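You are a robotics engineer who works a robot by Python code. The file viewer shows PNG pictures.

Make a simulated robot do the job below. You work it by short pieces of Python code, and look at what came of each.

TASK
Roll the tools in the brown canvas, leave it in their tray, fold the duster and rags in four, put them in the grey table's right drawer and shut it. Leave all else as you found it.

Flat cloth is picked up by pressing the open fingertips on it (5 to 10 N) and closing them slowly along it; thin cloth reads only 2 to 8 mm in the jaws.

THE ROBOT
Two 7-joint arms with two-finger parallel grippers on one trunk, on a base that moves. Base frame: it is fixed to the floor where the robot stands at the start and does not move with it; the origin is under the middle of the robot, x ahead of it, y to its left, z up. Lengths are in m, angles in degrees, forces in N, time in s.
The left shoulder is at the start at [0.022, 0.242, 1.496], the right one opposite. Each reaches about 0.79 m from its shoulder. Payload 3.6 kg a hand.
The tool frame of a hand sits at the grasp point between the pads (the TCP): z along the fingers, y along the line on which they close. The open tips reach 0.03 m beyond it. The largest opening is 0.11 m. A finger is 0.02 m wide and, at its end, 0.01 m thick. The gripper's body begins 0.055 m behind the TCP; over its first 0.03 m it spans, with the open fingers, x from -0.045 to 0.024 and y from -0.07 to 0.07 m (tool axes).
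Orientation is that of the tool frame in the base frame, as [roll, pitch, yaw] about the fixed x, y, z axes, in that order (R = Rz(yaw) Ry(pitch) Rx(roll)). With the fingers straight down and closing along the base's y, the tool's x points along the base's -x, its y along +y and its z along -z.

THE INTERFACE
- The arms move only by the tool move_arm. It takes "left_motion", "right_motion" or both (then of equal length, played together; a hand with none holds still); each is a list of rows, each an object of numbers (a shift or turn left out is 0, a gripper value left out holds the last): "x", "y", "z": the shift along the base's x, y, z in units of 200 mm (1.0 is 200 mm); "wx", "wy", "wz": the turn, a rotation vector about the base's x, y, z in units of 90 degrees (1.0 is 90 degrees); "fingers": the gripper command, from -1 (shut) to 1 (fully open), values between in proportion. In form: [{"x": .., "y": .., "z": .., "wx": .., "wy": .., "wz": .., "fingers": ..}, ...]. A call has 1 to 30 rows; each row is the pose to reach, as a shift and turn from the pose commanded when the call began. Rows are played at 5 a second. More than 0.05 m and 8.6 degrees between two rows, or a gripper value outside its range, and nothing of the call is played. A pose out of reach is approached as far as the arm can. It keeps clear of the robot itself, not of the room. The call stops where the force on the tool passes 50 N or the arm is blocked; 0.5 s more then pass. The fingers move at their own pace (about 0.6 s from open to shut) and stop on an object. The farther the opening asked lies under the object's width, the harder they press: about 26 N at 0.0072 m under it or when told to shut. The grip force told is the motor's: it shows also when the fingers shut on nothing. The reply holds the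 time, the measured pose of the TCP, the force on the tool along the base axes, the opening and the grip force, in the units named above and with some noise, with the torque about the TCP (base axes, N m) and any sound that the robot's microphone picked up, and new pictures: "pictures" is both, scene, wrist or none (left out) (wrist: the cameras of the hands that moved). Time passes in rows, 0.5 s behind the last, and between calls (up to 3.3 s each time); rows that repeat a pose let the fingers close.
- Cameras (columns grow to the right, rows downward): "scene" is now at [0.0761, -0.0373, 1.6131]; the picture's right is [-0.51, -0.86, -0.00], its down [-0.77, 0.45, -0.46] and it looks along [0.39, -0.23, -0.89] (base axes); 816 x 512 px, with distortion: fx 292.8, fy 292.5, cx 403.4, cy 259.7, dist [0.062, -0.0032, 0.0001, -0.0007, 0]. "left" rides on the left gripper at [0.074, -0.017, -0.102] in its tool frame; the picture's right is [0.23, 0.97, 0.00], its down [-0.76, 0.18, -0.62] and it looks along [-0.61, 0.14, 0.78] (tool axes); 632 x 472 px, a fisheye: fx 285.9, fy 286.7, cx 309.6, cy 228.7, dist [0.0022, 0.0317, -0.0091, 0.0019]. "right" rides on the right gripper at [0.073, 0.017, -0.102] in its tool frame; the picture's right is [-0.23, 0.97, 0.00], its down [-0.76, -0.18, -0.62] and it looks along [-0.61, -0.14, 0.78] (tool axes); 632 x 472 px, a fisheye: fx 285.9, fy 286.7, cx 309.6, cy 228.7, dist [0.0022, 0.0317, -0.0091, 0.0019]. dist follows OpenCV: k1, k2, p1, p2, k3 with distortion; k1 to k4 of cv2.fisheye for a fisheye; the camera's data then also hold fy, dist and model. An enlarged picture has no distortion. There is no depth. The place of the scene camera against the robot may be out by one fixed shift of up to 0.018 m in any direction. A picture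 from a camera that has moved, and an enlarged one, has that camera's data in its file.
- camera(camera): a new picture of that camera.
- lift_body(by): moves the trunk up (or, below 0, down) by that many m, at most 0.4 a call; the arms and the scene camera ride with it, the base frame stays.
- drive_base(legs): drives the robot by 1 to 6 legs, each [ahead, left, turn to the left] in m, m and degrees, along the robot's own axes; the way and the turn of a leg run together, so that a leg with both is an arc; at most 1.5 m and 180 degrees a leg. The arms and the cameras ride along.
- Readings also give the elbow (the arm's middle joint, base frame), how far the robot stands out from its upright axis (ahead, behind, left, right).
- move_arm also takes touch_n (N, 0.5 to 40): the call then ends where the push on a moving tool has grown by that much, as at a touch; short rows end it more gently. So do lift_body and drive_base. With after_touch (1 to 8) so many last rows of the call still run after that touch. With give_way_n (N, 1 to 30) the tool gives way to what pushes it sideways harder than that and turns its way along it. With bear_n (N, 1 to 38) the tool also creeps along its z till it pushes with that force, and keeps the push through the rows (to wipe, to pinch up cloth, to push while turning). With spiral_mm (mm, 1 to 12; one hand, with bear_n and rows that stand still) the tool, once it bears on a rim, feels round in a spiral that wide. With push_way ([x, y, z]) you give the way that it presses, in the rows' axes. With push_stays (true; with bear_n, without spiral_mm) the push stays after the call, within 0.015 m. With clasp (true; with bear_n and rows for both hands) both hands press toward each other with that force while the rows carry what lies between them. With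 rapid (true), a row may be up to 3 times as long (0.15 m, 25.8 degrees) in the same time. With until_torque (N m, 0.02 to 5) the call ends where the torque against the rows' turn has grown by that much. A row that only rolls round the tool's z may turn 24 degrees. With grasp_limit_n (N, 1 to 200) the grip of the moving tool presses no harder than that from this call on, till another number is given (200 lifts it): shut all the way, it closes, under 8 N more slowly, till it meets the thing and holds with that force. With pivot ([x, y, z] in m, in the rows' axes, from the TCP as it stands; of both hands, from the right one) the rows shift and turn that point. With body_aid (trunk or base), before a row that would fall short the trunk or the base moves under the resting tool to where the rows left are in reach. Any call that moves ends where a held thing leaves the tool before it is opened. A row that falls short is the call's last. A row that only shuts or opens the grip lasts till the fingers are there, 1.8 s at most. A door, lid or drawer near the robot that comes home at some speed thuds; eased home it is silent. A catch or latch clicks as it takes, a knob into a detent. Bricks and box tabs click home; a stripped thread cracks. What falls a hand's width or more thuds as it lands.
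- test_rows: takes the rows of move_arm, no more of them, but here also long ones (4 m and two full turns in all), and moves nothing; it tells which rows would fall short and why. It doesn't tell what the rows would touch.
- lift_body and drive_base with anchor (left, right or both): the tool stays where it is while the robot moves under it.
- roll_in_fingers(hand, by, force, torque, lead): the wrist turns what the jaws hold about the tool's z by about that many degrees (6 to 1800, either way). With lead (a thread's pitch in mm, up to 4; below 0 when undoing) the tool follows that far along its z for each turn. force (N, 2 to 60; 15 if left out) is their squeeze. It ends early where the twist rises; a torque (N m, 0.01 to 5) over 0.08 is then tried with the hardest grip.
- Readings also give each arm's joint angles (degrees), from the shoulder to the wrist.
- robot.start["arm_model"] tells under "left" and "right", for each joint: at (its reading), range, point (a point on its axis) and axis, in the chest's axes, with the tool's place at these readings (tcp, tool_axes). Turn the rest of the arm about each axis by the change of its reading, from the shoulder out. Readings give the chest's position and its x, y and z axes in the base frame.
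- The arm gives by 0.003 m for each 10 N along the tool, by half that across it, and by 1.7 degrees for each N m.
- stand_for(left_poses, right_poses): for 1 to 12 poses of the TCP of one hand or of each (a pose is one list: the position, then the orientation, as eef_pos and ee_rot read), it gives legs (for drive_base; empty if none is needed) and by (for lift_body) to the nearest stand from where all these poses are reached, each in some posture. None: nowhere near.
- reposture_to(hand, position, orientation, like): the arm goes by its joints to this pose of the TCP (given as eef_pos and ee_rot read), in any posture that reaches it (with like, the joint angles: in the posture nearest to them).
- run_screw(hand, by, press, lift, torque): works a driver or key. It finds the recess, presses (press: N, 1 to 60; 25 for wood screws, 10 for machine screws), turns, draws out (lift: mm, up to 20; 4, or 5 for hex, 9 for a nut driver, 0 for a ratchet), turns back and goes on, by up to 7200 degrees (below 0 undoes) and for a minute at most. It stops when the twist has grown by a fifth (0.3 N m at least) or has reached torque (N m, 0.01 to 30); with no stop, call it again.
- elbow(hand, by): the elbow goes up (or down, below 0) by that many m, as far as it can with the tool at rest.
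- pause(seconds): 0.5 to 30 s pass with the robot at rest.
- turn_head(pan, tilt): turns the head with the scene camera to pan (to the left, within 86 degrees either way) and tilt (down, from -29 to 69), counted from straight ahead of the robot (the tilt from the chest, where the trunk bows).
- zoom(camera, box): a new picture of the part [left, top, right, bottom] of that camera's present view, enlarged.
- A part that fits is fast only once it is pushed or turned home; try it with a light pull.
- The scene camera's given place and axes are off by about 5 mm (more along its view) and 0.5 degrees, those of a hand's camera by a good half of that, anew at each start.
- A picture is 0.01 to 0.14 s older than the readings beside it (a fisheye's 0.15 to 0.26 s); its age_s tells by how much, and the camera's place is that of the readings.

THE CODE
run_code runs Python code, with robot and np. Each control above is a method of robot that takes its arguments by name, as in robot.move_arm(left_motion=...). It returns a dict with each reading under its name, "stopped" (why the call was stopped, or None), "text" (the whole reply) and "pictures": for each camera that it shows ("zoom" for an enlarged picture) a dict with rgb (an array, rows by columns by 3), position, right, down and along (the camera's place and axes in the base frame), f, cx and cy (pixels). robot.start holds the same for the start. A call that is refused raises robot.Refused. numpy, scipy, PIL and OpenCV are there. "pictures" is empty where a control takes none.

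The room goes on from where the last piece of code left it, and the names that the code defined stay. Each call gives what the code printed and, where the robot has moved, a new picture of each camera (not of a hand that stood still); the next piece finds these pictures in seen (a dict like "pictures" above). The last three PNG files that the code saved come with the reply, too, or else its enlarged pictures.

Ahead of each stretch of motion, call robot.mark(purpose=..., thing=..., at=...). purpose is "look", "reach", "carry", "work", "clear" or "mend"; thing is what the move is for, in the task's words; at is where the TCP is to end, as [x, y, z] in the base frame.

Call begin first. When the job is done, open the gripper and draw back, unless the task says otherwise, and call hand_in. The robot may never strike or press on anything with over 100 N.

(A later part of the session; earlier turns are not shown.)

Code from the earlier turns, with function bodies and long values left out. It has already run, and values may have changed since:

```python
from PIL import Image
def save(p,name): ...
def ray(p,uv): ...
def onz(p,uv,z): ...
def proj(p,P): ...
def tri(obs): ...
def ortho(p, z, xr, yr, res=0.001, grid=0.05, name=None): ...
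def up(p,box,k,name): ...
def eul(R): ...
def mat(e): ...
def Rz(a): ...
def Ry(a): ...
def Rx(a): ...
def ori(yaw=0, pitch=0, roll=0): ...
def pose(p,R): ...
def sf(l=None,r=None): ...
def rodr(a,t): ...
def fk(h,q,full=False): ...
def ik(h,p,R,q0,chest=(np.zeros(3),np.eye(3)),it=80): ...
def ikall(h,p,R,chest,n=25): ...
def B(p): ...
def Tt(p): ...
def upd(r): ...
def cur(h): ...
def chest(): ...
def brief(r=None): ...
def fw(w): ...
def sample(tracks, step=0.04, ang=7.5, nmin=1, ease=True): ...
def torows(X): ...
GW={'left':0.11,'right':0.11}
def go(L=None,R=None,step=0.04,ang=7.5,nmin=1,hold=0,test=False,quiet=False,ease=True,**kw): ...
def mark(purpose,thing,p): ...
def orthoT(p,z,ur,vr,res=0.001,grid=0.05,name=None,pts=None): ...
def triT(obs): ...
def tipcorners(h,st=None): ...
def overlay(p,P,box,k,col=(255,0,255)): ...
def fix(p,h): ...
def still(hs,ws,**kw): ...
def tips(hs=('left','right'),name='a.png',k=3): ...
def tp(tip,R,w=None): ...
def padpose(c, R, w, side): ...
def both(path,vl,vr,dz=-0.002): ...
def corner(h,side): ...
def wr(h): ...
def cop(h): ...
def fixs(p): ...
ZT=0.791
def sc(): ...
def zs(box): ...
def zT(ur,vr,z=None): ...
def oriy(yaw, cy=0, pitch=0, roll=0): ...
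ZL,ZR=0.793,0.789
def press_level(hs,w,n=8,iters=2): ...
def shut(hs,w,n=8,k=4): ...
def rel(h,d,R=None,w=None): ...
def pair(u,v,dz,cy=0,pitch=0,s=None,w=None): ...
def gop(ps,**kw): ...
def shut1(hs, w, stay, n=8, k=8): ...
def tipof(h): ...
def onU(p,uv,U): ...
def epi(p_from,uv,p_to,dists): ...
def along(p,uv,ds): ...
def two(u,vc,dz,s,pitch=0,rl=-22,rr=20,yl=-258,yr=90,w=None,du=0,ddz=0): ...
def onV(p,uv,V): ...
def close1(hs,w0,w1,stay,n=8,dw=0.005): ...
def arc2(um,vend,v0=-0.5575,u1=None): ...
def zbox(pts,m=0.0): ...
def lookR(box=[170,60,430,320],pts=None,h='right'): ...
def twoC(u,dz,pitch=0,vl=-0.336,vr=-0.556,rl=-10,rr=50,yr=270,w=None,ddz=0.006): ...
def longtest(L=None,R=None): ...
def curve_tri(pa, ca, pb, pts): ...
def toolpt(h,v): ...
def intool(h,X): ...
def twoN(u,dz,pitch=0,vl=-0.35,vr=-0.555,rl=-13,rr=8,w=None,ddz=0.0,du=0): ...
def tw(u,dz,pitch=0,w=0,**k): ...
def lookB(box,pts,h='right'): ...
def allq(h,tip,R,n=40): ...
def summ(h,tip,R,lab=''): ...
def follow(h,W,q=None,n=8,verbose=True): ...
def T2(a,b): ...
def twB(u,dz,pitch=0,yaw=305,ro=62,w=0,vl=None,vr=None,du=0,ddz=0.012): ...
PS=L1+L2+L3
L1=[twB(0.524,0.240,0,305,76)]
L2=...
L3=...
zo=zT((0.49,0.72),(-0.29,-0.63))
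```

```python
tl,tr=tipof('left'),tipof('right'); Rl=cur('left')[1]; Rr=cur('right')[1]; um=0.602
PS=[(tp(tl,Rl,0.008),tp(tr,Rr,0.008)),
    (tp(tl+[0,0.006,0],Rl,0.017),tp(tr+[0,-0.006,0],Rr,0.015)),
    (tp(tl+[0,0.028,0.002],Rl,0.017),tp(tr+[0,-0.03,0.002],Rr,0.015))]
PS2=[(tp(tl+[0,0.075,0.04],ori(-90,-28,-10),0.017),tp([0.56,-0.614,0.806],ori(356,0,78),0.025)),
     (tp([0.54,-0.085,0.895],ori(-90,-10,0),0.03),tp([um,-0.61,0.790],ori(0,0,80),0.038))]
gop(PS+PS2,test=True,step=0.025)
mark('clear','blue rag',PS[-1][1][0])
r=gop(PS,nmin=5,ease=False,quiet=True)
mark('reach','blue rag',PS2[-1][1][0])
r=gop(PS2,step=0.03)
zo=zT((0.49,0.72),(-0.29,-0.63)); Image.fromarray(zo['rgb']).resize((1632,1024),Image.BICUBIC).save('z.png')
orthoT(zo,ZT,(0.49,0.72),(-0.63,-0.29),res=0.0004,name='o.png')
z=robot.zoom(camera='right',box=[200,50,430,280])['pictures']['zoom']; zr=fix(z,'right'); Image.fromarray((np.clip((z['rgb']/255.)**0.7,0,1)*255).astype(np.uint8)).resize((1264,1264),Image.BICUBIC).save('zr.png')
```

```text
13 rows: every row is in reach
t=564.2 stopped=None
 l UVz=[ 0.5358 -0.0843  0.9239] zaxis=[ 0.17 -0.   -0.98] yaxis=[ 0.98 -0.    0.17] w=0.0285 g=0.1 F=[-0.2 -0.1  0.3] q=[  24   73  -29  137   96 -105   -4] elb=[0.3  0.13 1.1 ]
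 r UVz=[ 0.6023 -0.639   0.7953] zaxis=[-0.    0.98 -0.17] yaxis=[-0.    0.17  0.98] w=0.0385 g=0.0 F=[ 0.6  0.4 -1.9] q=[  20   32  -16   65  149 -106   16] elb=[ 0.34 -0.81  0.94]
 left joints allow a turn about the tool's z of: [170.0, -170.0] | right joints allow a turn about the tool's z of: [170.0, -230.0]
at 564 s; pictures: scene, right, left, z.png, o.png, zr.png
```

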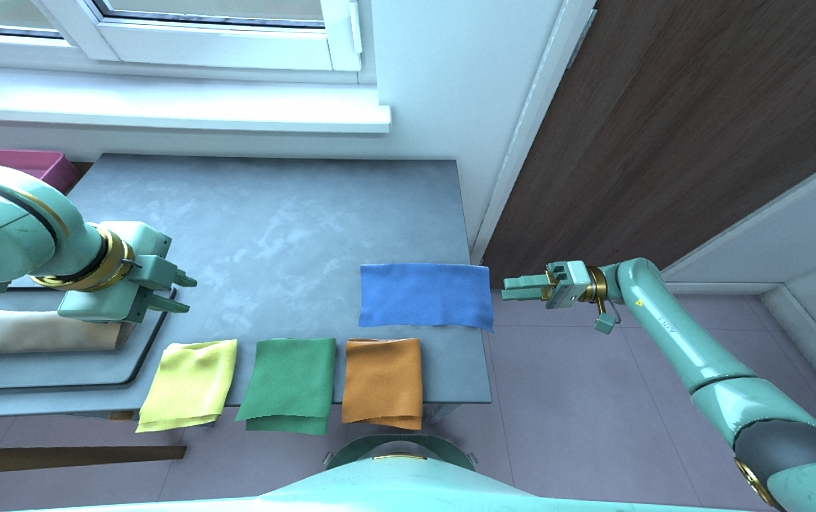

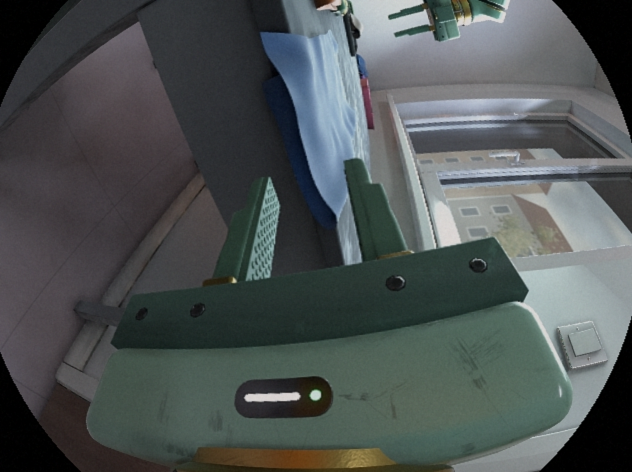

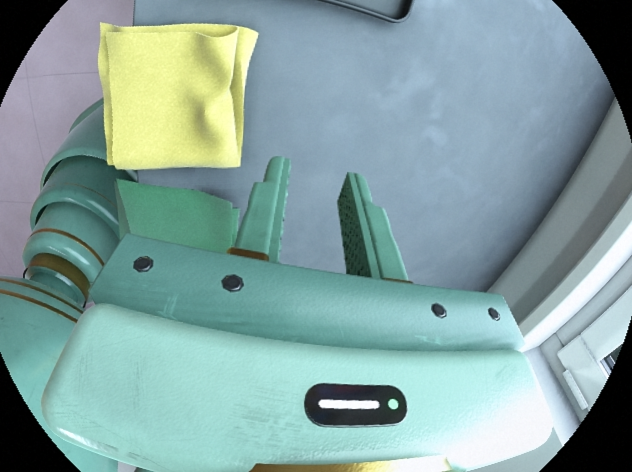

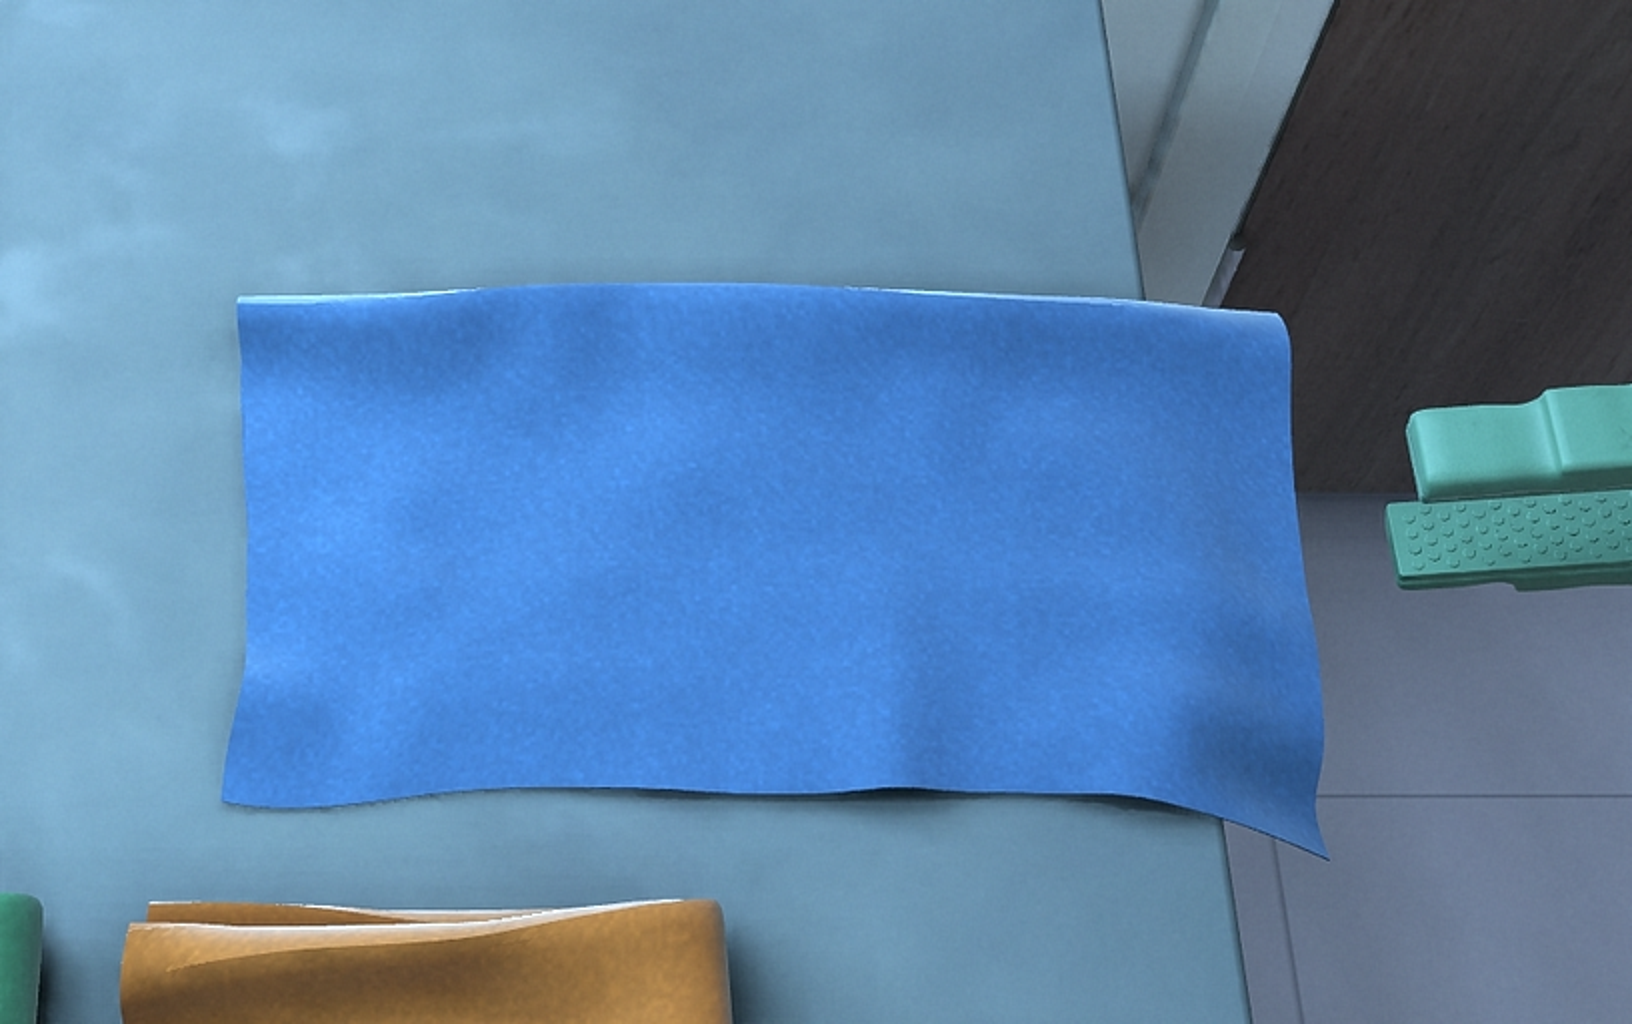

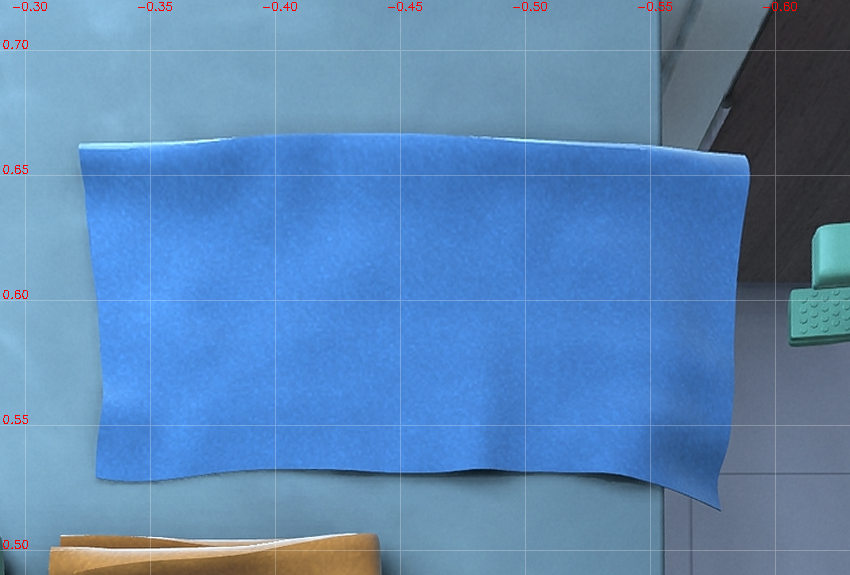

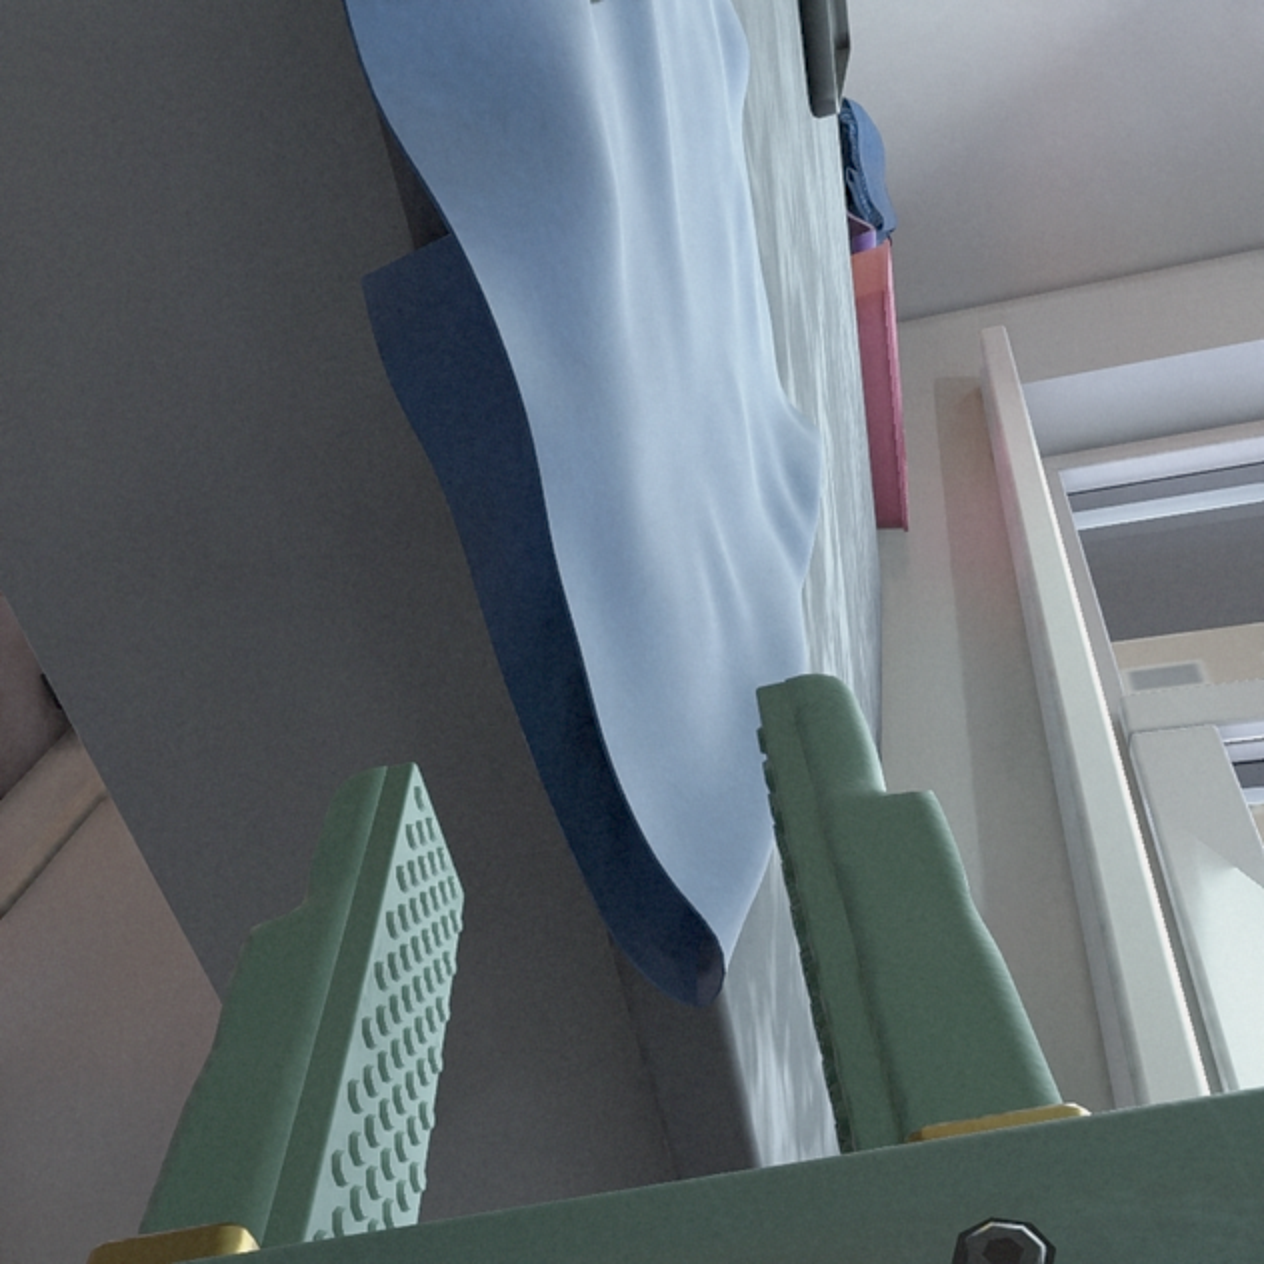

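```python
sx=1264/zr['rgb'].shape[1]; print(zr['rgb'].shape)
print('bottom',np.round(onV(zr,np.array([(365,278),(400,400),(450,510),(500,660),(530,745),(560,830),(610,935)])/sx,-0.572),4))
print('top',np.round(onV(zr,np.array([(450,235),(530,430),(560,580),(590,700),(620,790),(720,950)])/sx,-0.584),4))
print(tipof('right'))
```

```text
(632, 632, 3)
bottom [[ 0.5493 -0.572   0.7677]
 [ 0.563  -0.572   0.7674]
 [ 0.5772 -0.572   0.7696]
 [ 0.5986 -0.572   0.7704]
 [ 0.6123 -0.572   0.7711]
 [ 0.6272 -0.572   0.7719]
 [ 0.6478 -0.572   0.7751]]
top [[ 0.5458 -0.584   0.783 ]
 [ 0.5665 -0.584   0.7863]
 [ 0.5844 -0.584   0.7854]
 [ 0.6008 -0.584   0.7853]
 [ 0.6147 -0.584   0.7863]
 [ 0.6436 -0.584   0.7953]]
[ 0.6022 -0.6094  0.7901]
at 564 s; pictures: none, as the robot has not moved
```

```python
um=0.600; R80=ori(0,0,80)
W=[tp([um,-0.59,0.780],R80,0.038),tp([um,-0.558,0.779],R80,0.038)]
mark('reach','blue rag',W[-1][0])
r=go(R=W,step=0.014,quiet=True)
W=[tp([um,v,z],R80,0.038) for v,z in ((-0.559,0.787),(-0.566,0.795),(-0.567,0.802),(-0.558,0.803))]
r=go(R=W,step=0.005,ease=False)
z=robot.zoom(camera='right',box=[200,80,430,310])['pictures']['zoom']; zr=fix(z,'right'); Image.fromarray((np.clip((z['rgb']/255.)**0.7,0,1)*255).astype(np.uint8)).resize((1264,1264),Image.BICUBIC).save('zr.png')
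```

```text
t=567.6 stopped=None
 l UVz=[ 0.5358 -0.0845  0.9238] zaxis=[ 0.17 -0.   -0.98] yaxis=[ 0.98 -0.    0.17] w=0.0285 g=0.0 F=[-0.1 -0.   0.3] q=[  24   73  -29  137   96 -106   -4] elb=[0.3  0.13 1.1 ]
 r UVz=[ 0.6004 -0.5877  0.8082] zaxis=[-0.01  0.98 -0.17] yaxis=[-0.    0.17  0.98] w=0.0385 g=0.1 F=[ 0.6  0.4 -2.1] q=[ 17  29 -18  75 143 -97  18] elb=[ 0.33 -0.8   0.93]
 right joints allow a turn about the tool's z of: [170.0, -230.0]
at 568 s; pictures: scene, right, zr.png
```

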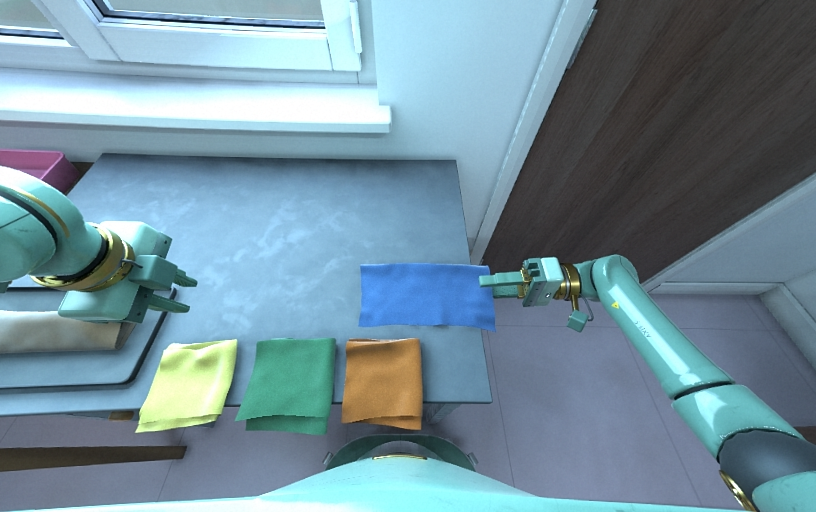

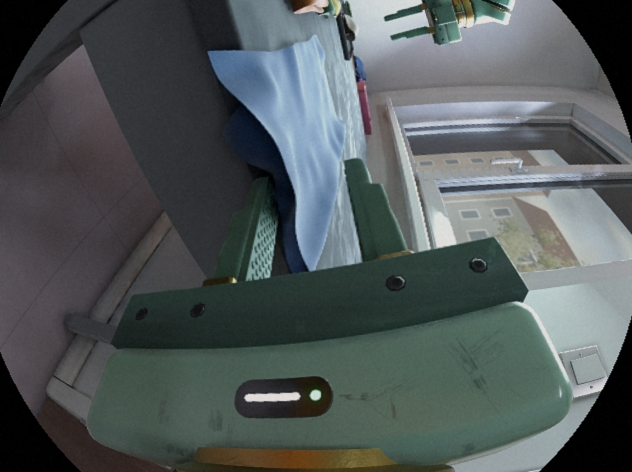

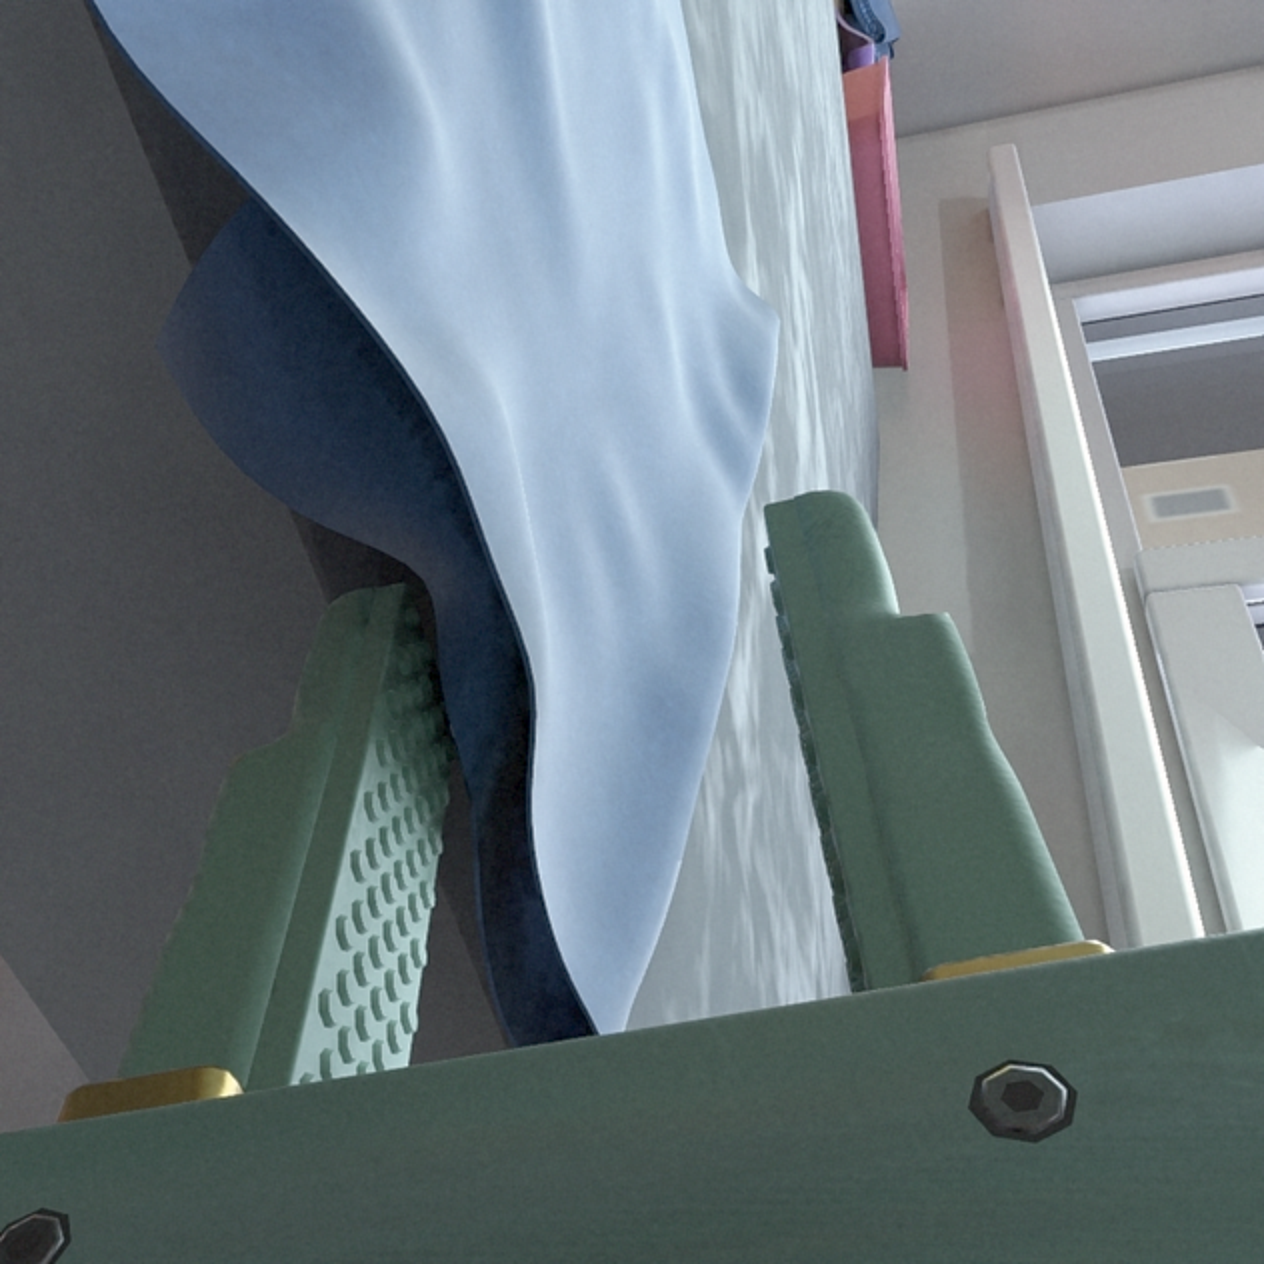

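```python
W=[tp([um,-0.5585,z],R80,w) for z,w in ((0.798,0.028),(0.794,0.014),(0.792,0.004),(0.792,0.0))]
p0,R0=cur('right')
rows=[]
for p,R_,w in W+[W[-1]]:
    d=B(p-p0)/0.2; rows.append(dict(x=float(d[0]),y=float(d[1]),z=float(d[2]),fingers=fw(w)))
mark('reach','blue rag',W[-1][0])
r=upd(robot.move_arm(right_motion=rows)); GW['right']=0.0; brief(r)
if r['right_gripper_width']>0.0025 and r['stopped'] is None:
    A2=arc2(um,-0.353,-0.5585)
    go(R=A2,test=True,step=0.022)
    mark('work','blue rag',A2[-1][0])
    r=go(R=A2,step=0.022)
zo=zT((0.49,0.72),(-0.27,-0.55)); Image.fromarray(zo['rgb']).resize((1632,1024),Image.BICUBIC).save('z.png')
orthoT(zo,ZT,(0.49,0.72),(-0.55,-0.27),res=0.0004,name='o.png');
```

```text
t=569.2 stopped=None
 l UVz=[ 0.5357 -0.0845  0.9239] zaxis=[ 0.17 -0.   -0.98] yaxis=[ 0.98 -0.    0.17] w=0.0285 g=0.0 F=[-0.1 -0.1  0.4] q=[  24   73  -29  137   96 -106   -4] elb=[0.3  0.13 1.1 ]
 r UVz=[ 0.6    -0.5883  0.7972] zaxis=[-0.01  0.98 -0.17] yaxis=[0.   0.17 0.98] w=0.0022 g=25.8 F=[ 0.7  0.5 -2. ] q=[ 18  28 -18  72 143 -98  17] elb=[ 0.33 -0.79  0.93]
 right joints allow a turn about the tool's z of: [170.0, -230.0]
at 569 s; pictures: scene, right, z.png, o.png
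```

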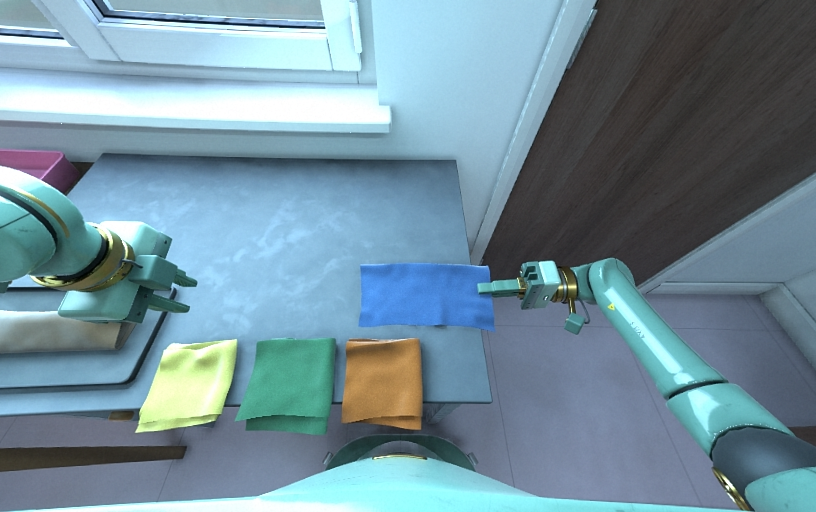

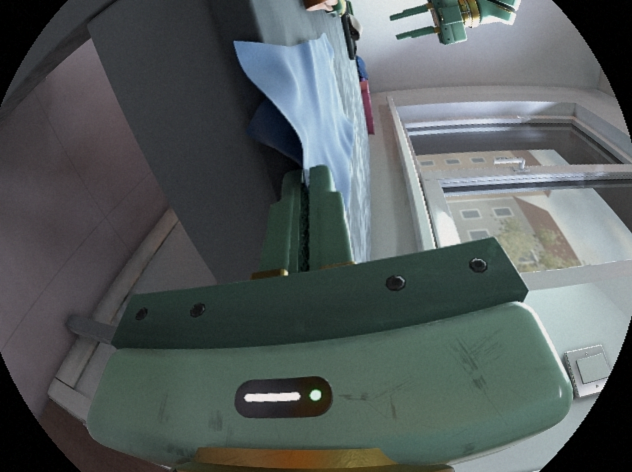

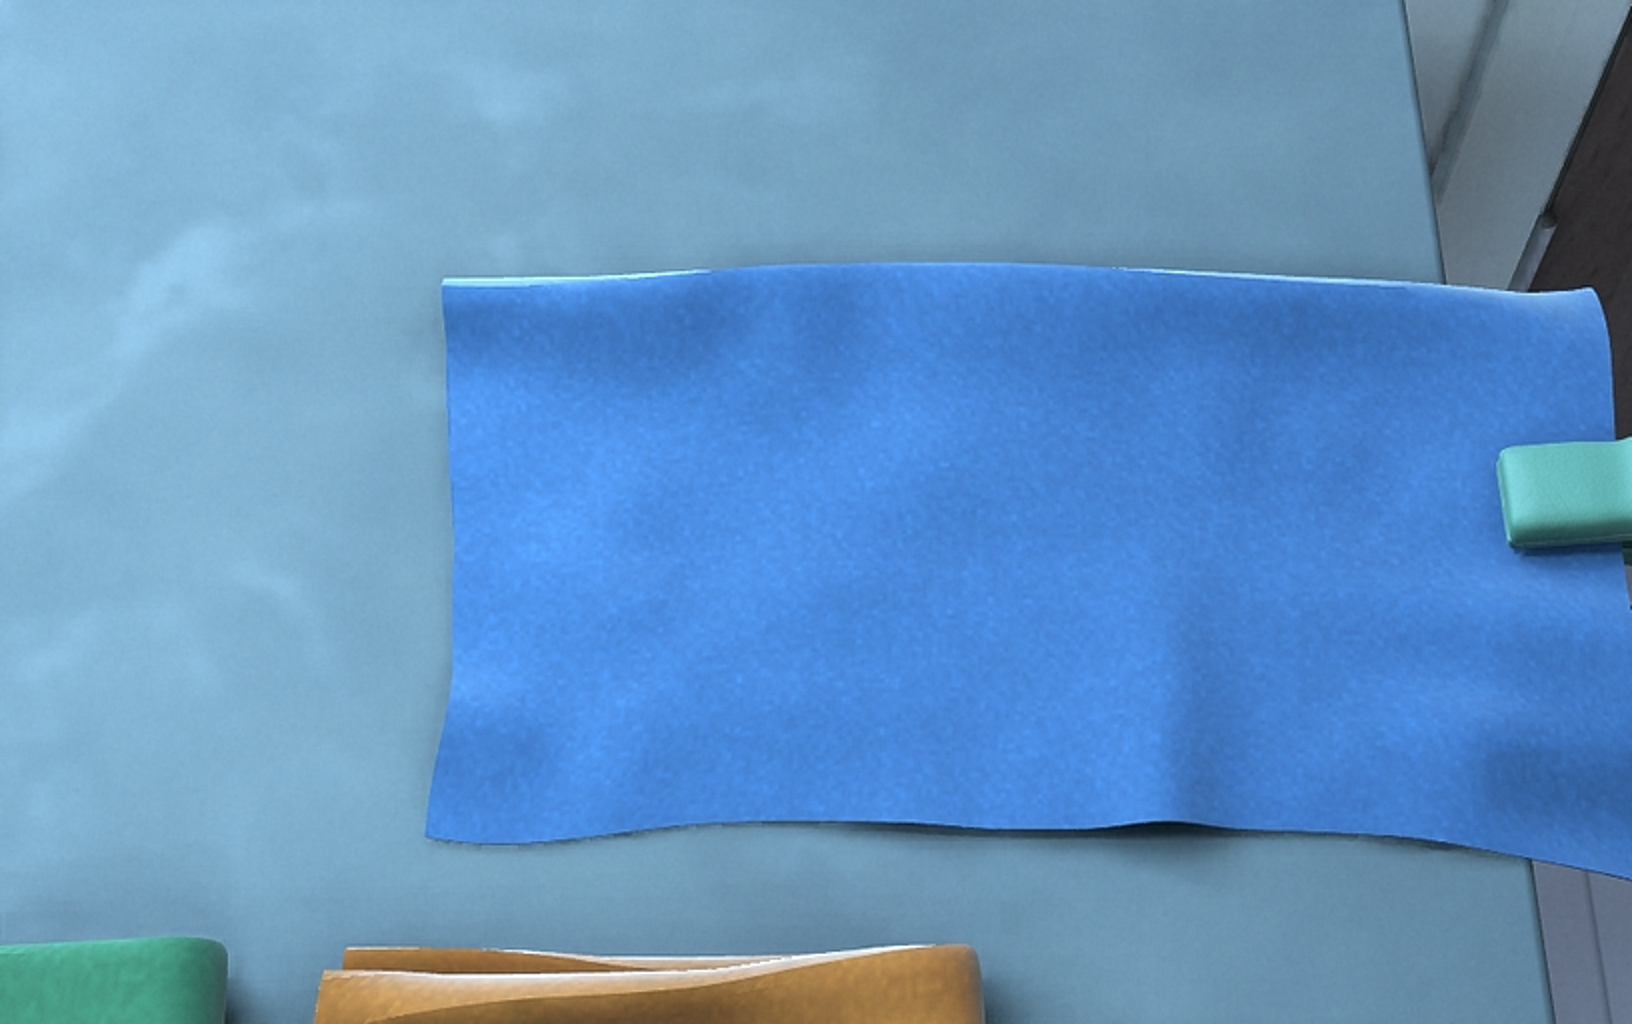

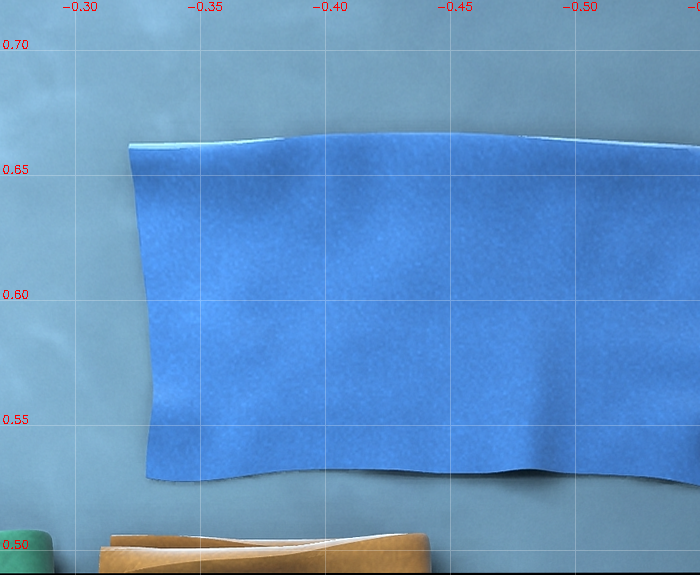

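```python
z=robot.zoom(camera='right',box=[240,100,380,240])['pictures']['zoom']; Image.fromarray((np.clip((z['rgb']/255.)**0.55,0,1)*255).astype(np.uint8)).resize((1264,1264),Image.BICUBIC).save('zr.png')
A2=arc2(um,-0.352,-0.5585)
go(R=A2,test=True,step=0.022)
```

```text
18 rows: every row is in reach
at 569 s; pictures: scene, zr.png
```

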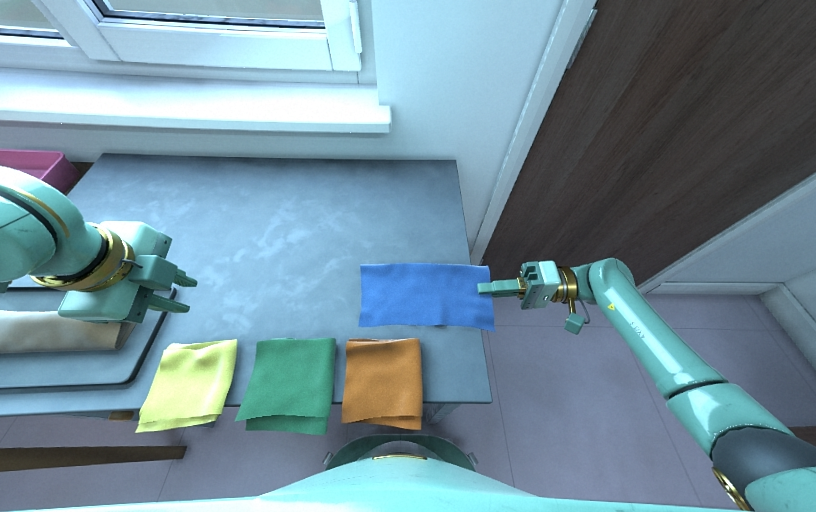

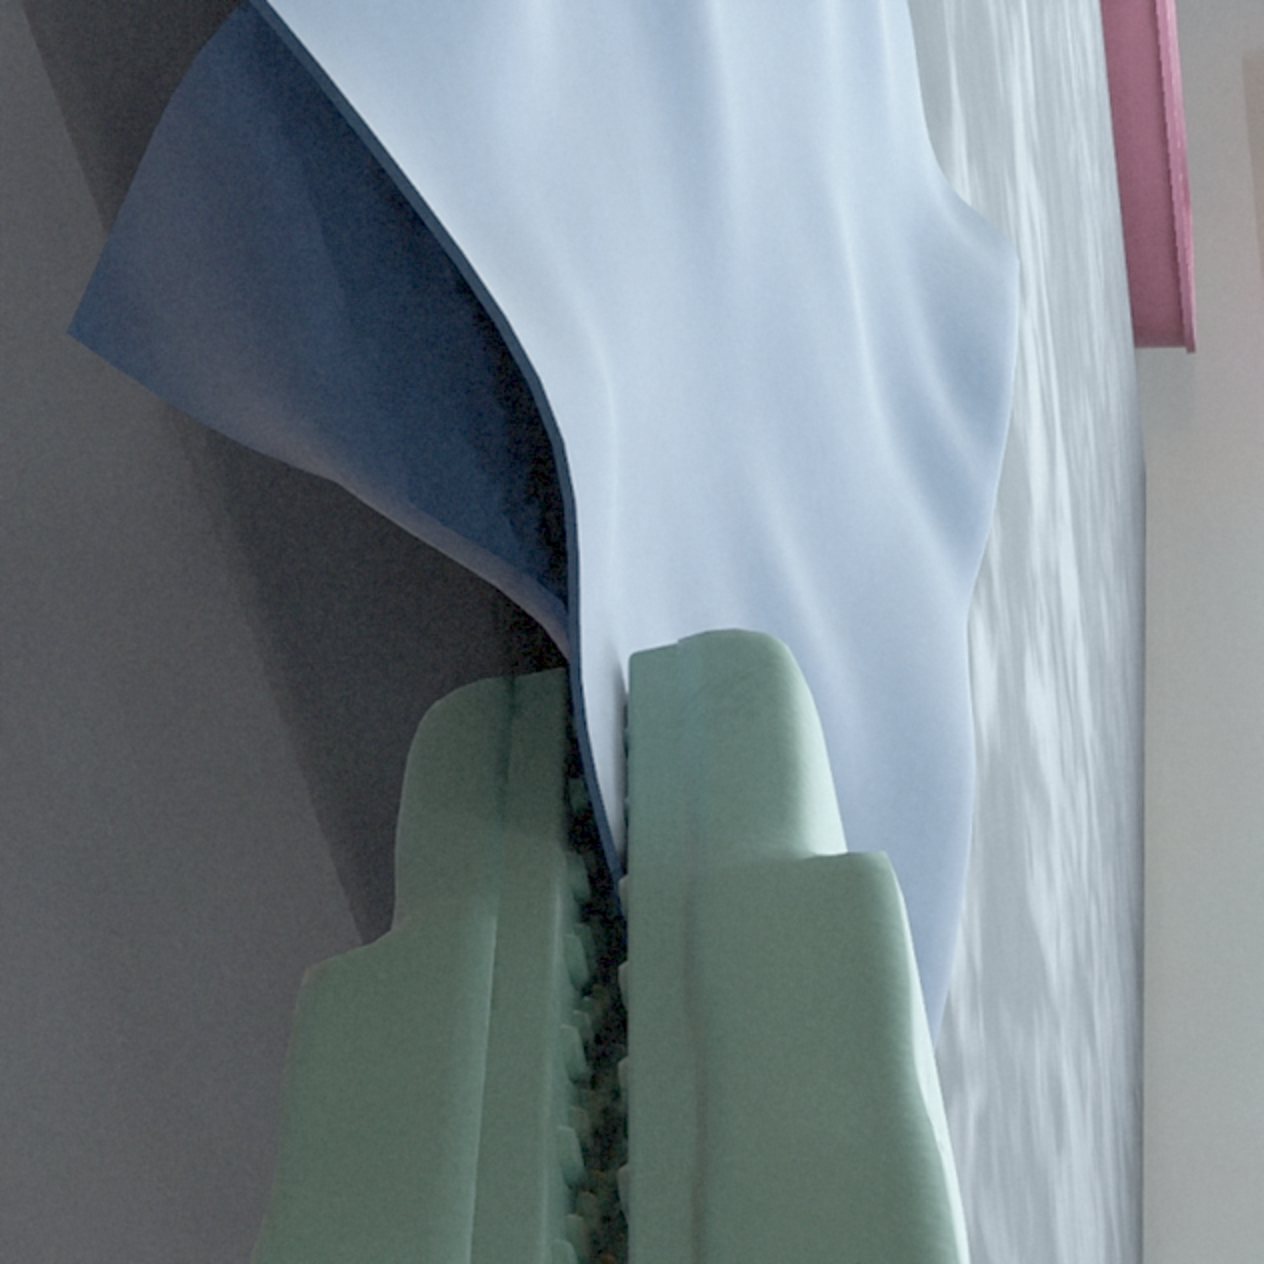

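```python
mark('work','blue rag',A2[-1][0])
r=go(R=A2,step=0.022)
zo=zT((0.49,0.72),(-0.27,-0.55)); Image.fromarray(zo['rgb']).resize((1632,1024),Image.BICUBIC).save('z.png')
orthoT(zo,ZT,(0.49,0.72),(-0.55,-0.27),res=0.0004,name='o.png');
```

```text
t=573.2 stopped=None
 l UVz=[ 0.5358 -0.0842  0.9237] zaxis=[ 0.17 -0.   -0.98] yaxis=[ 0.98 -0.    0.17] w=0.0285 g=0.0 F=[0.1 0.2 0.4] q=[  24   73  -29  137   96 -106   -4] elb=[0.3  0.13 1.1 ]
 r UVz=[ 0.6    -0.3402  0.8349] zaxis=[-0.   -0.38 -0.93] yaxis=[-0.    0.93 -0.38] w=0.0022 g=26.3 F=[-0.3 -0.6  0.4] q=[  69  -15  -89   60  106 -134  126] elb=[ 0.51 -0.54  1.06]
 right joints allow a turn about the tool's z of: [50.0, -300.0]
at 573 s; pictures: scene, right, z.png, o.png
```

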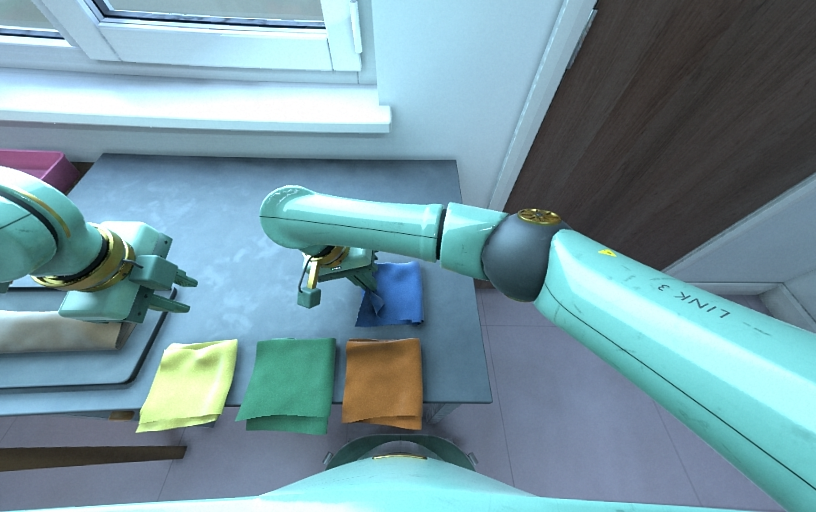

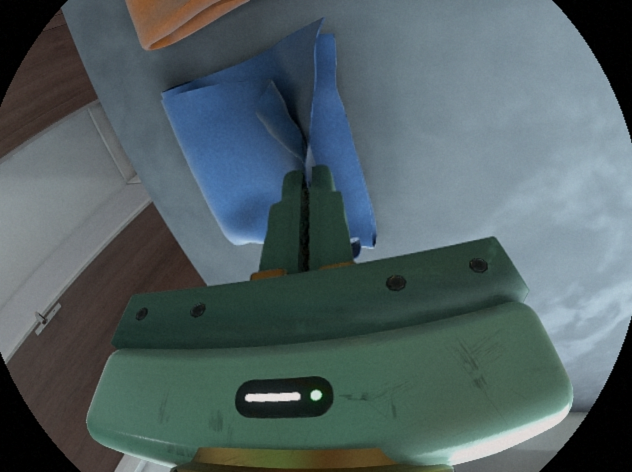

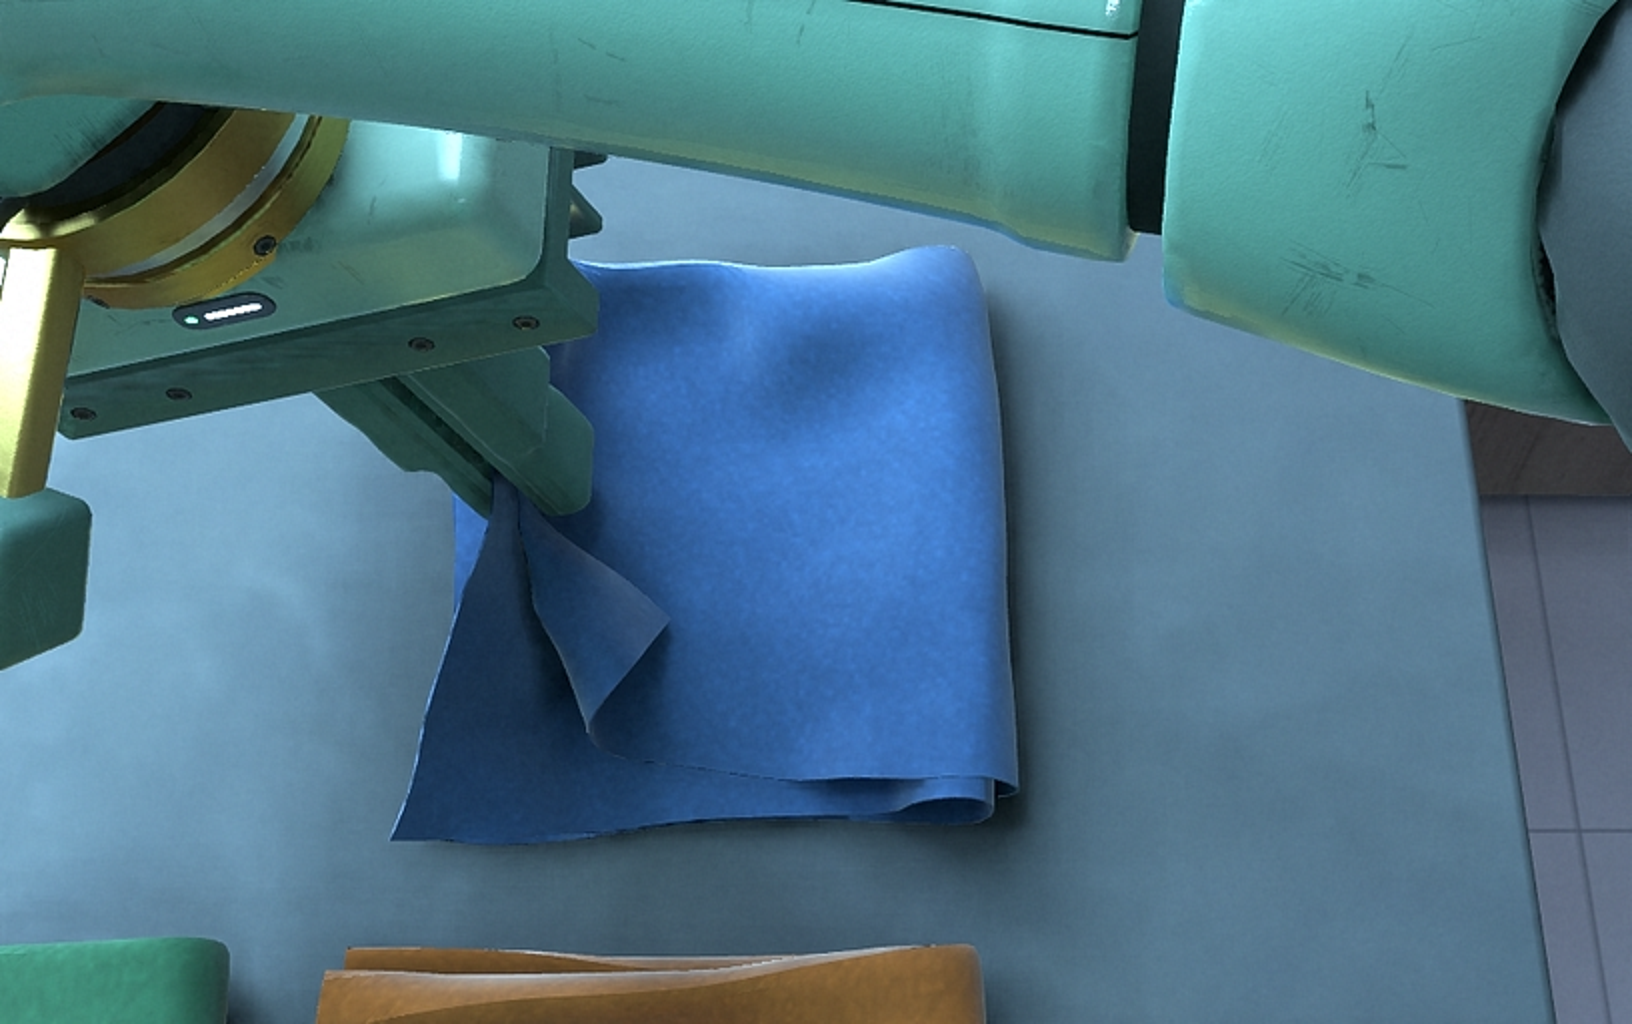

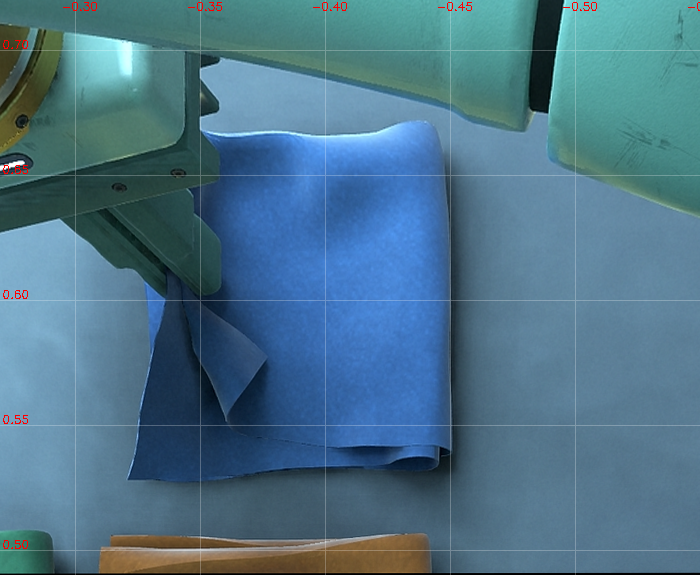

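```python
ve=-0.352; R22=ori(0,0,-22)
W=[tp([um,ve,ZR+0.020],R22,0.008),tp([um,ve+0.003,ZR+0.023],R22,0.016),tp([um,ve+0.017,ZR+0.036],R22,0.016),tp([um,ve+0.024,ZR+0.060],ori(0,0,-18),0.016)]
mark('clear','blue rag',W[-1][0])
r=go(R=W,nmin=7,ease=False)
zo=zT((0.49,0.72),(-0.27,-0.55)); Image.fromarray(zo['rgb']).resize((1632,1024),Image.BICUBIC).save('z.png')
z=robot.zoom(camera='right',box=[130,0,430,300])['pictures']['zoom']; zr=fix(z,'right'); Image.fromarray((np.clip((z['rgb']/255.)**0.7,0,1)*255).astype(np.uint8)).resize((1264,1264),Image.BICUBIC).save('zr.png')
```

```text
t=575.1 stopped=None
 l UVz=[ 0.5357 -0.0843  0.9237] zaxis=[ 0.17 -0.   -0.98] yaxis=[ 0.98 -0.    0.17] w=0.0285 g=0.0 F=[0.1 0.2 0.4] q=[  24   73  -29  137   96 -106   -4] elb=[0.3  0.13 1.1 ]
 r UVz=[ 0.5993 -0.3189  0.8778] zaxis=[ 0.01 -0.31 -0.95] yaxis=[ 0.    0.95 -0.31] w=0.0144 g=0.0 F=[-0.4 -0.5  0.3] q=[  74  -15  -87   65  111 -135  130] elb=[ 0.52 -0.54  1.08]
 right joints allow a turn about the tool's z of: [60.0, -310.0]
at 575 s; pictures: scene, right, z.png, zr.png
```

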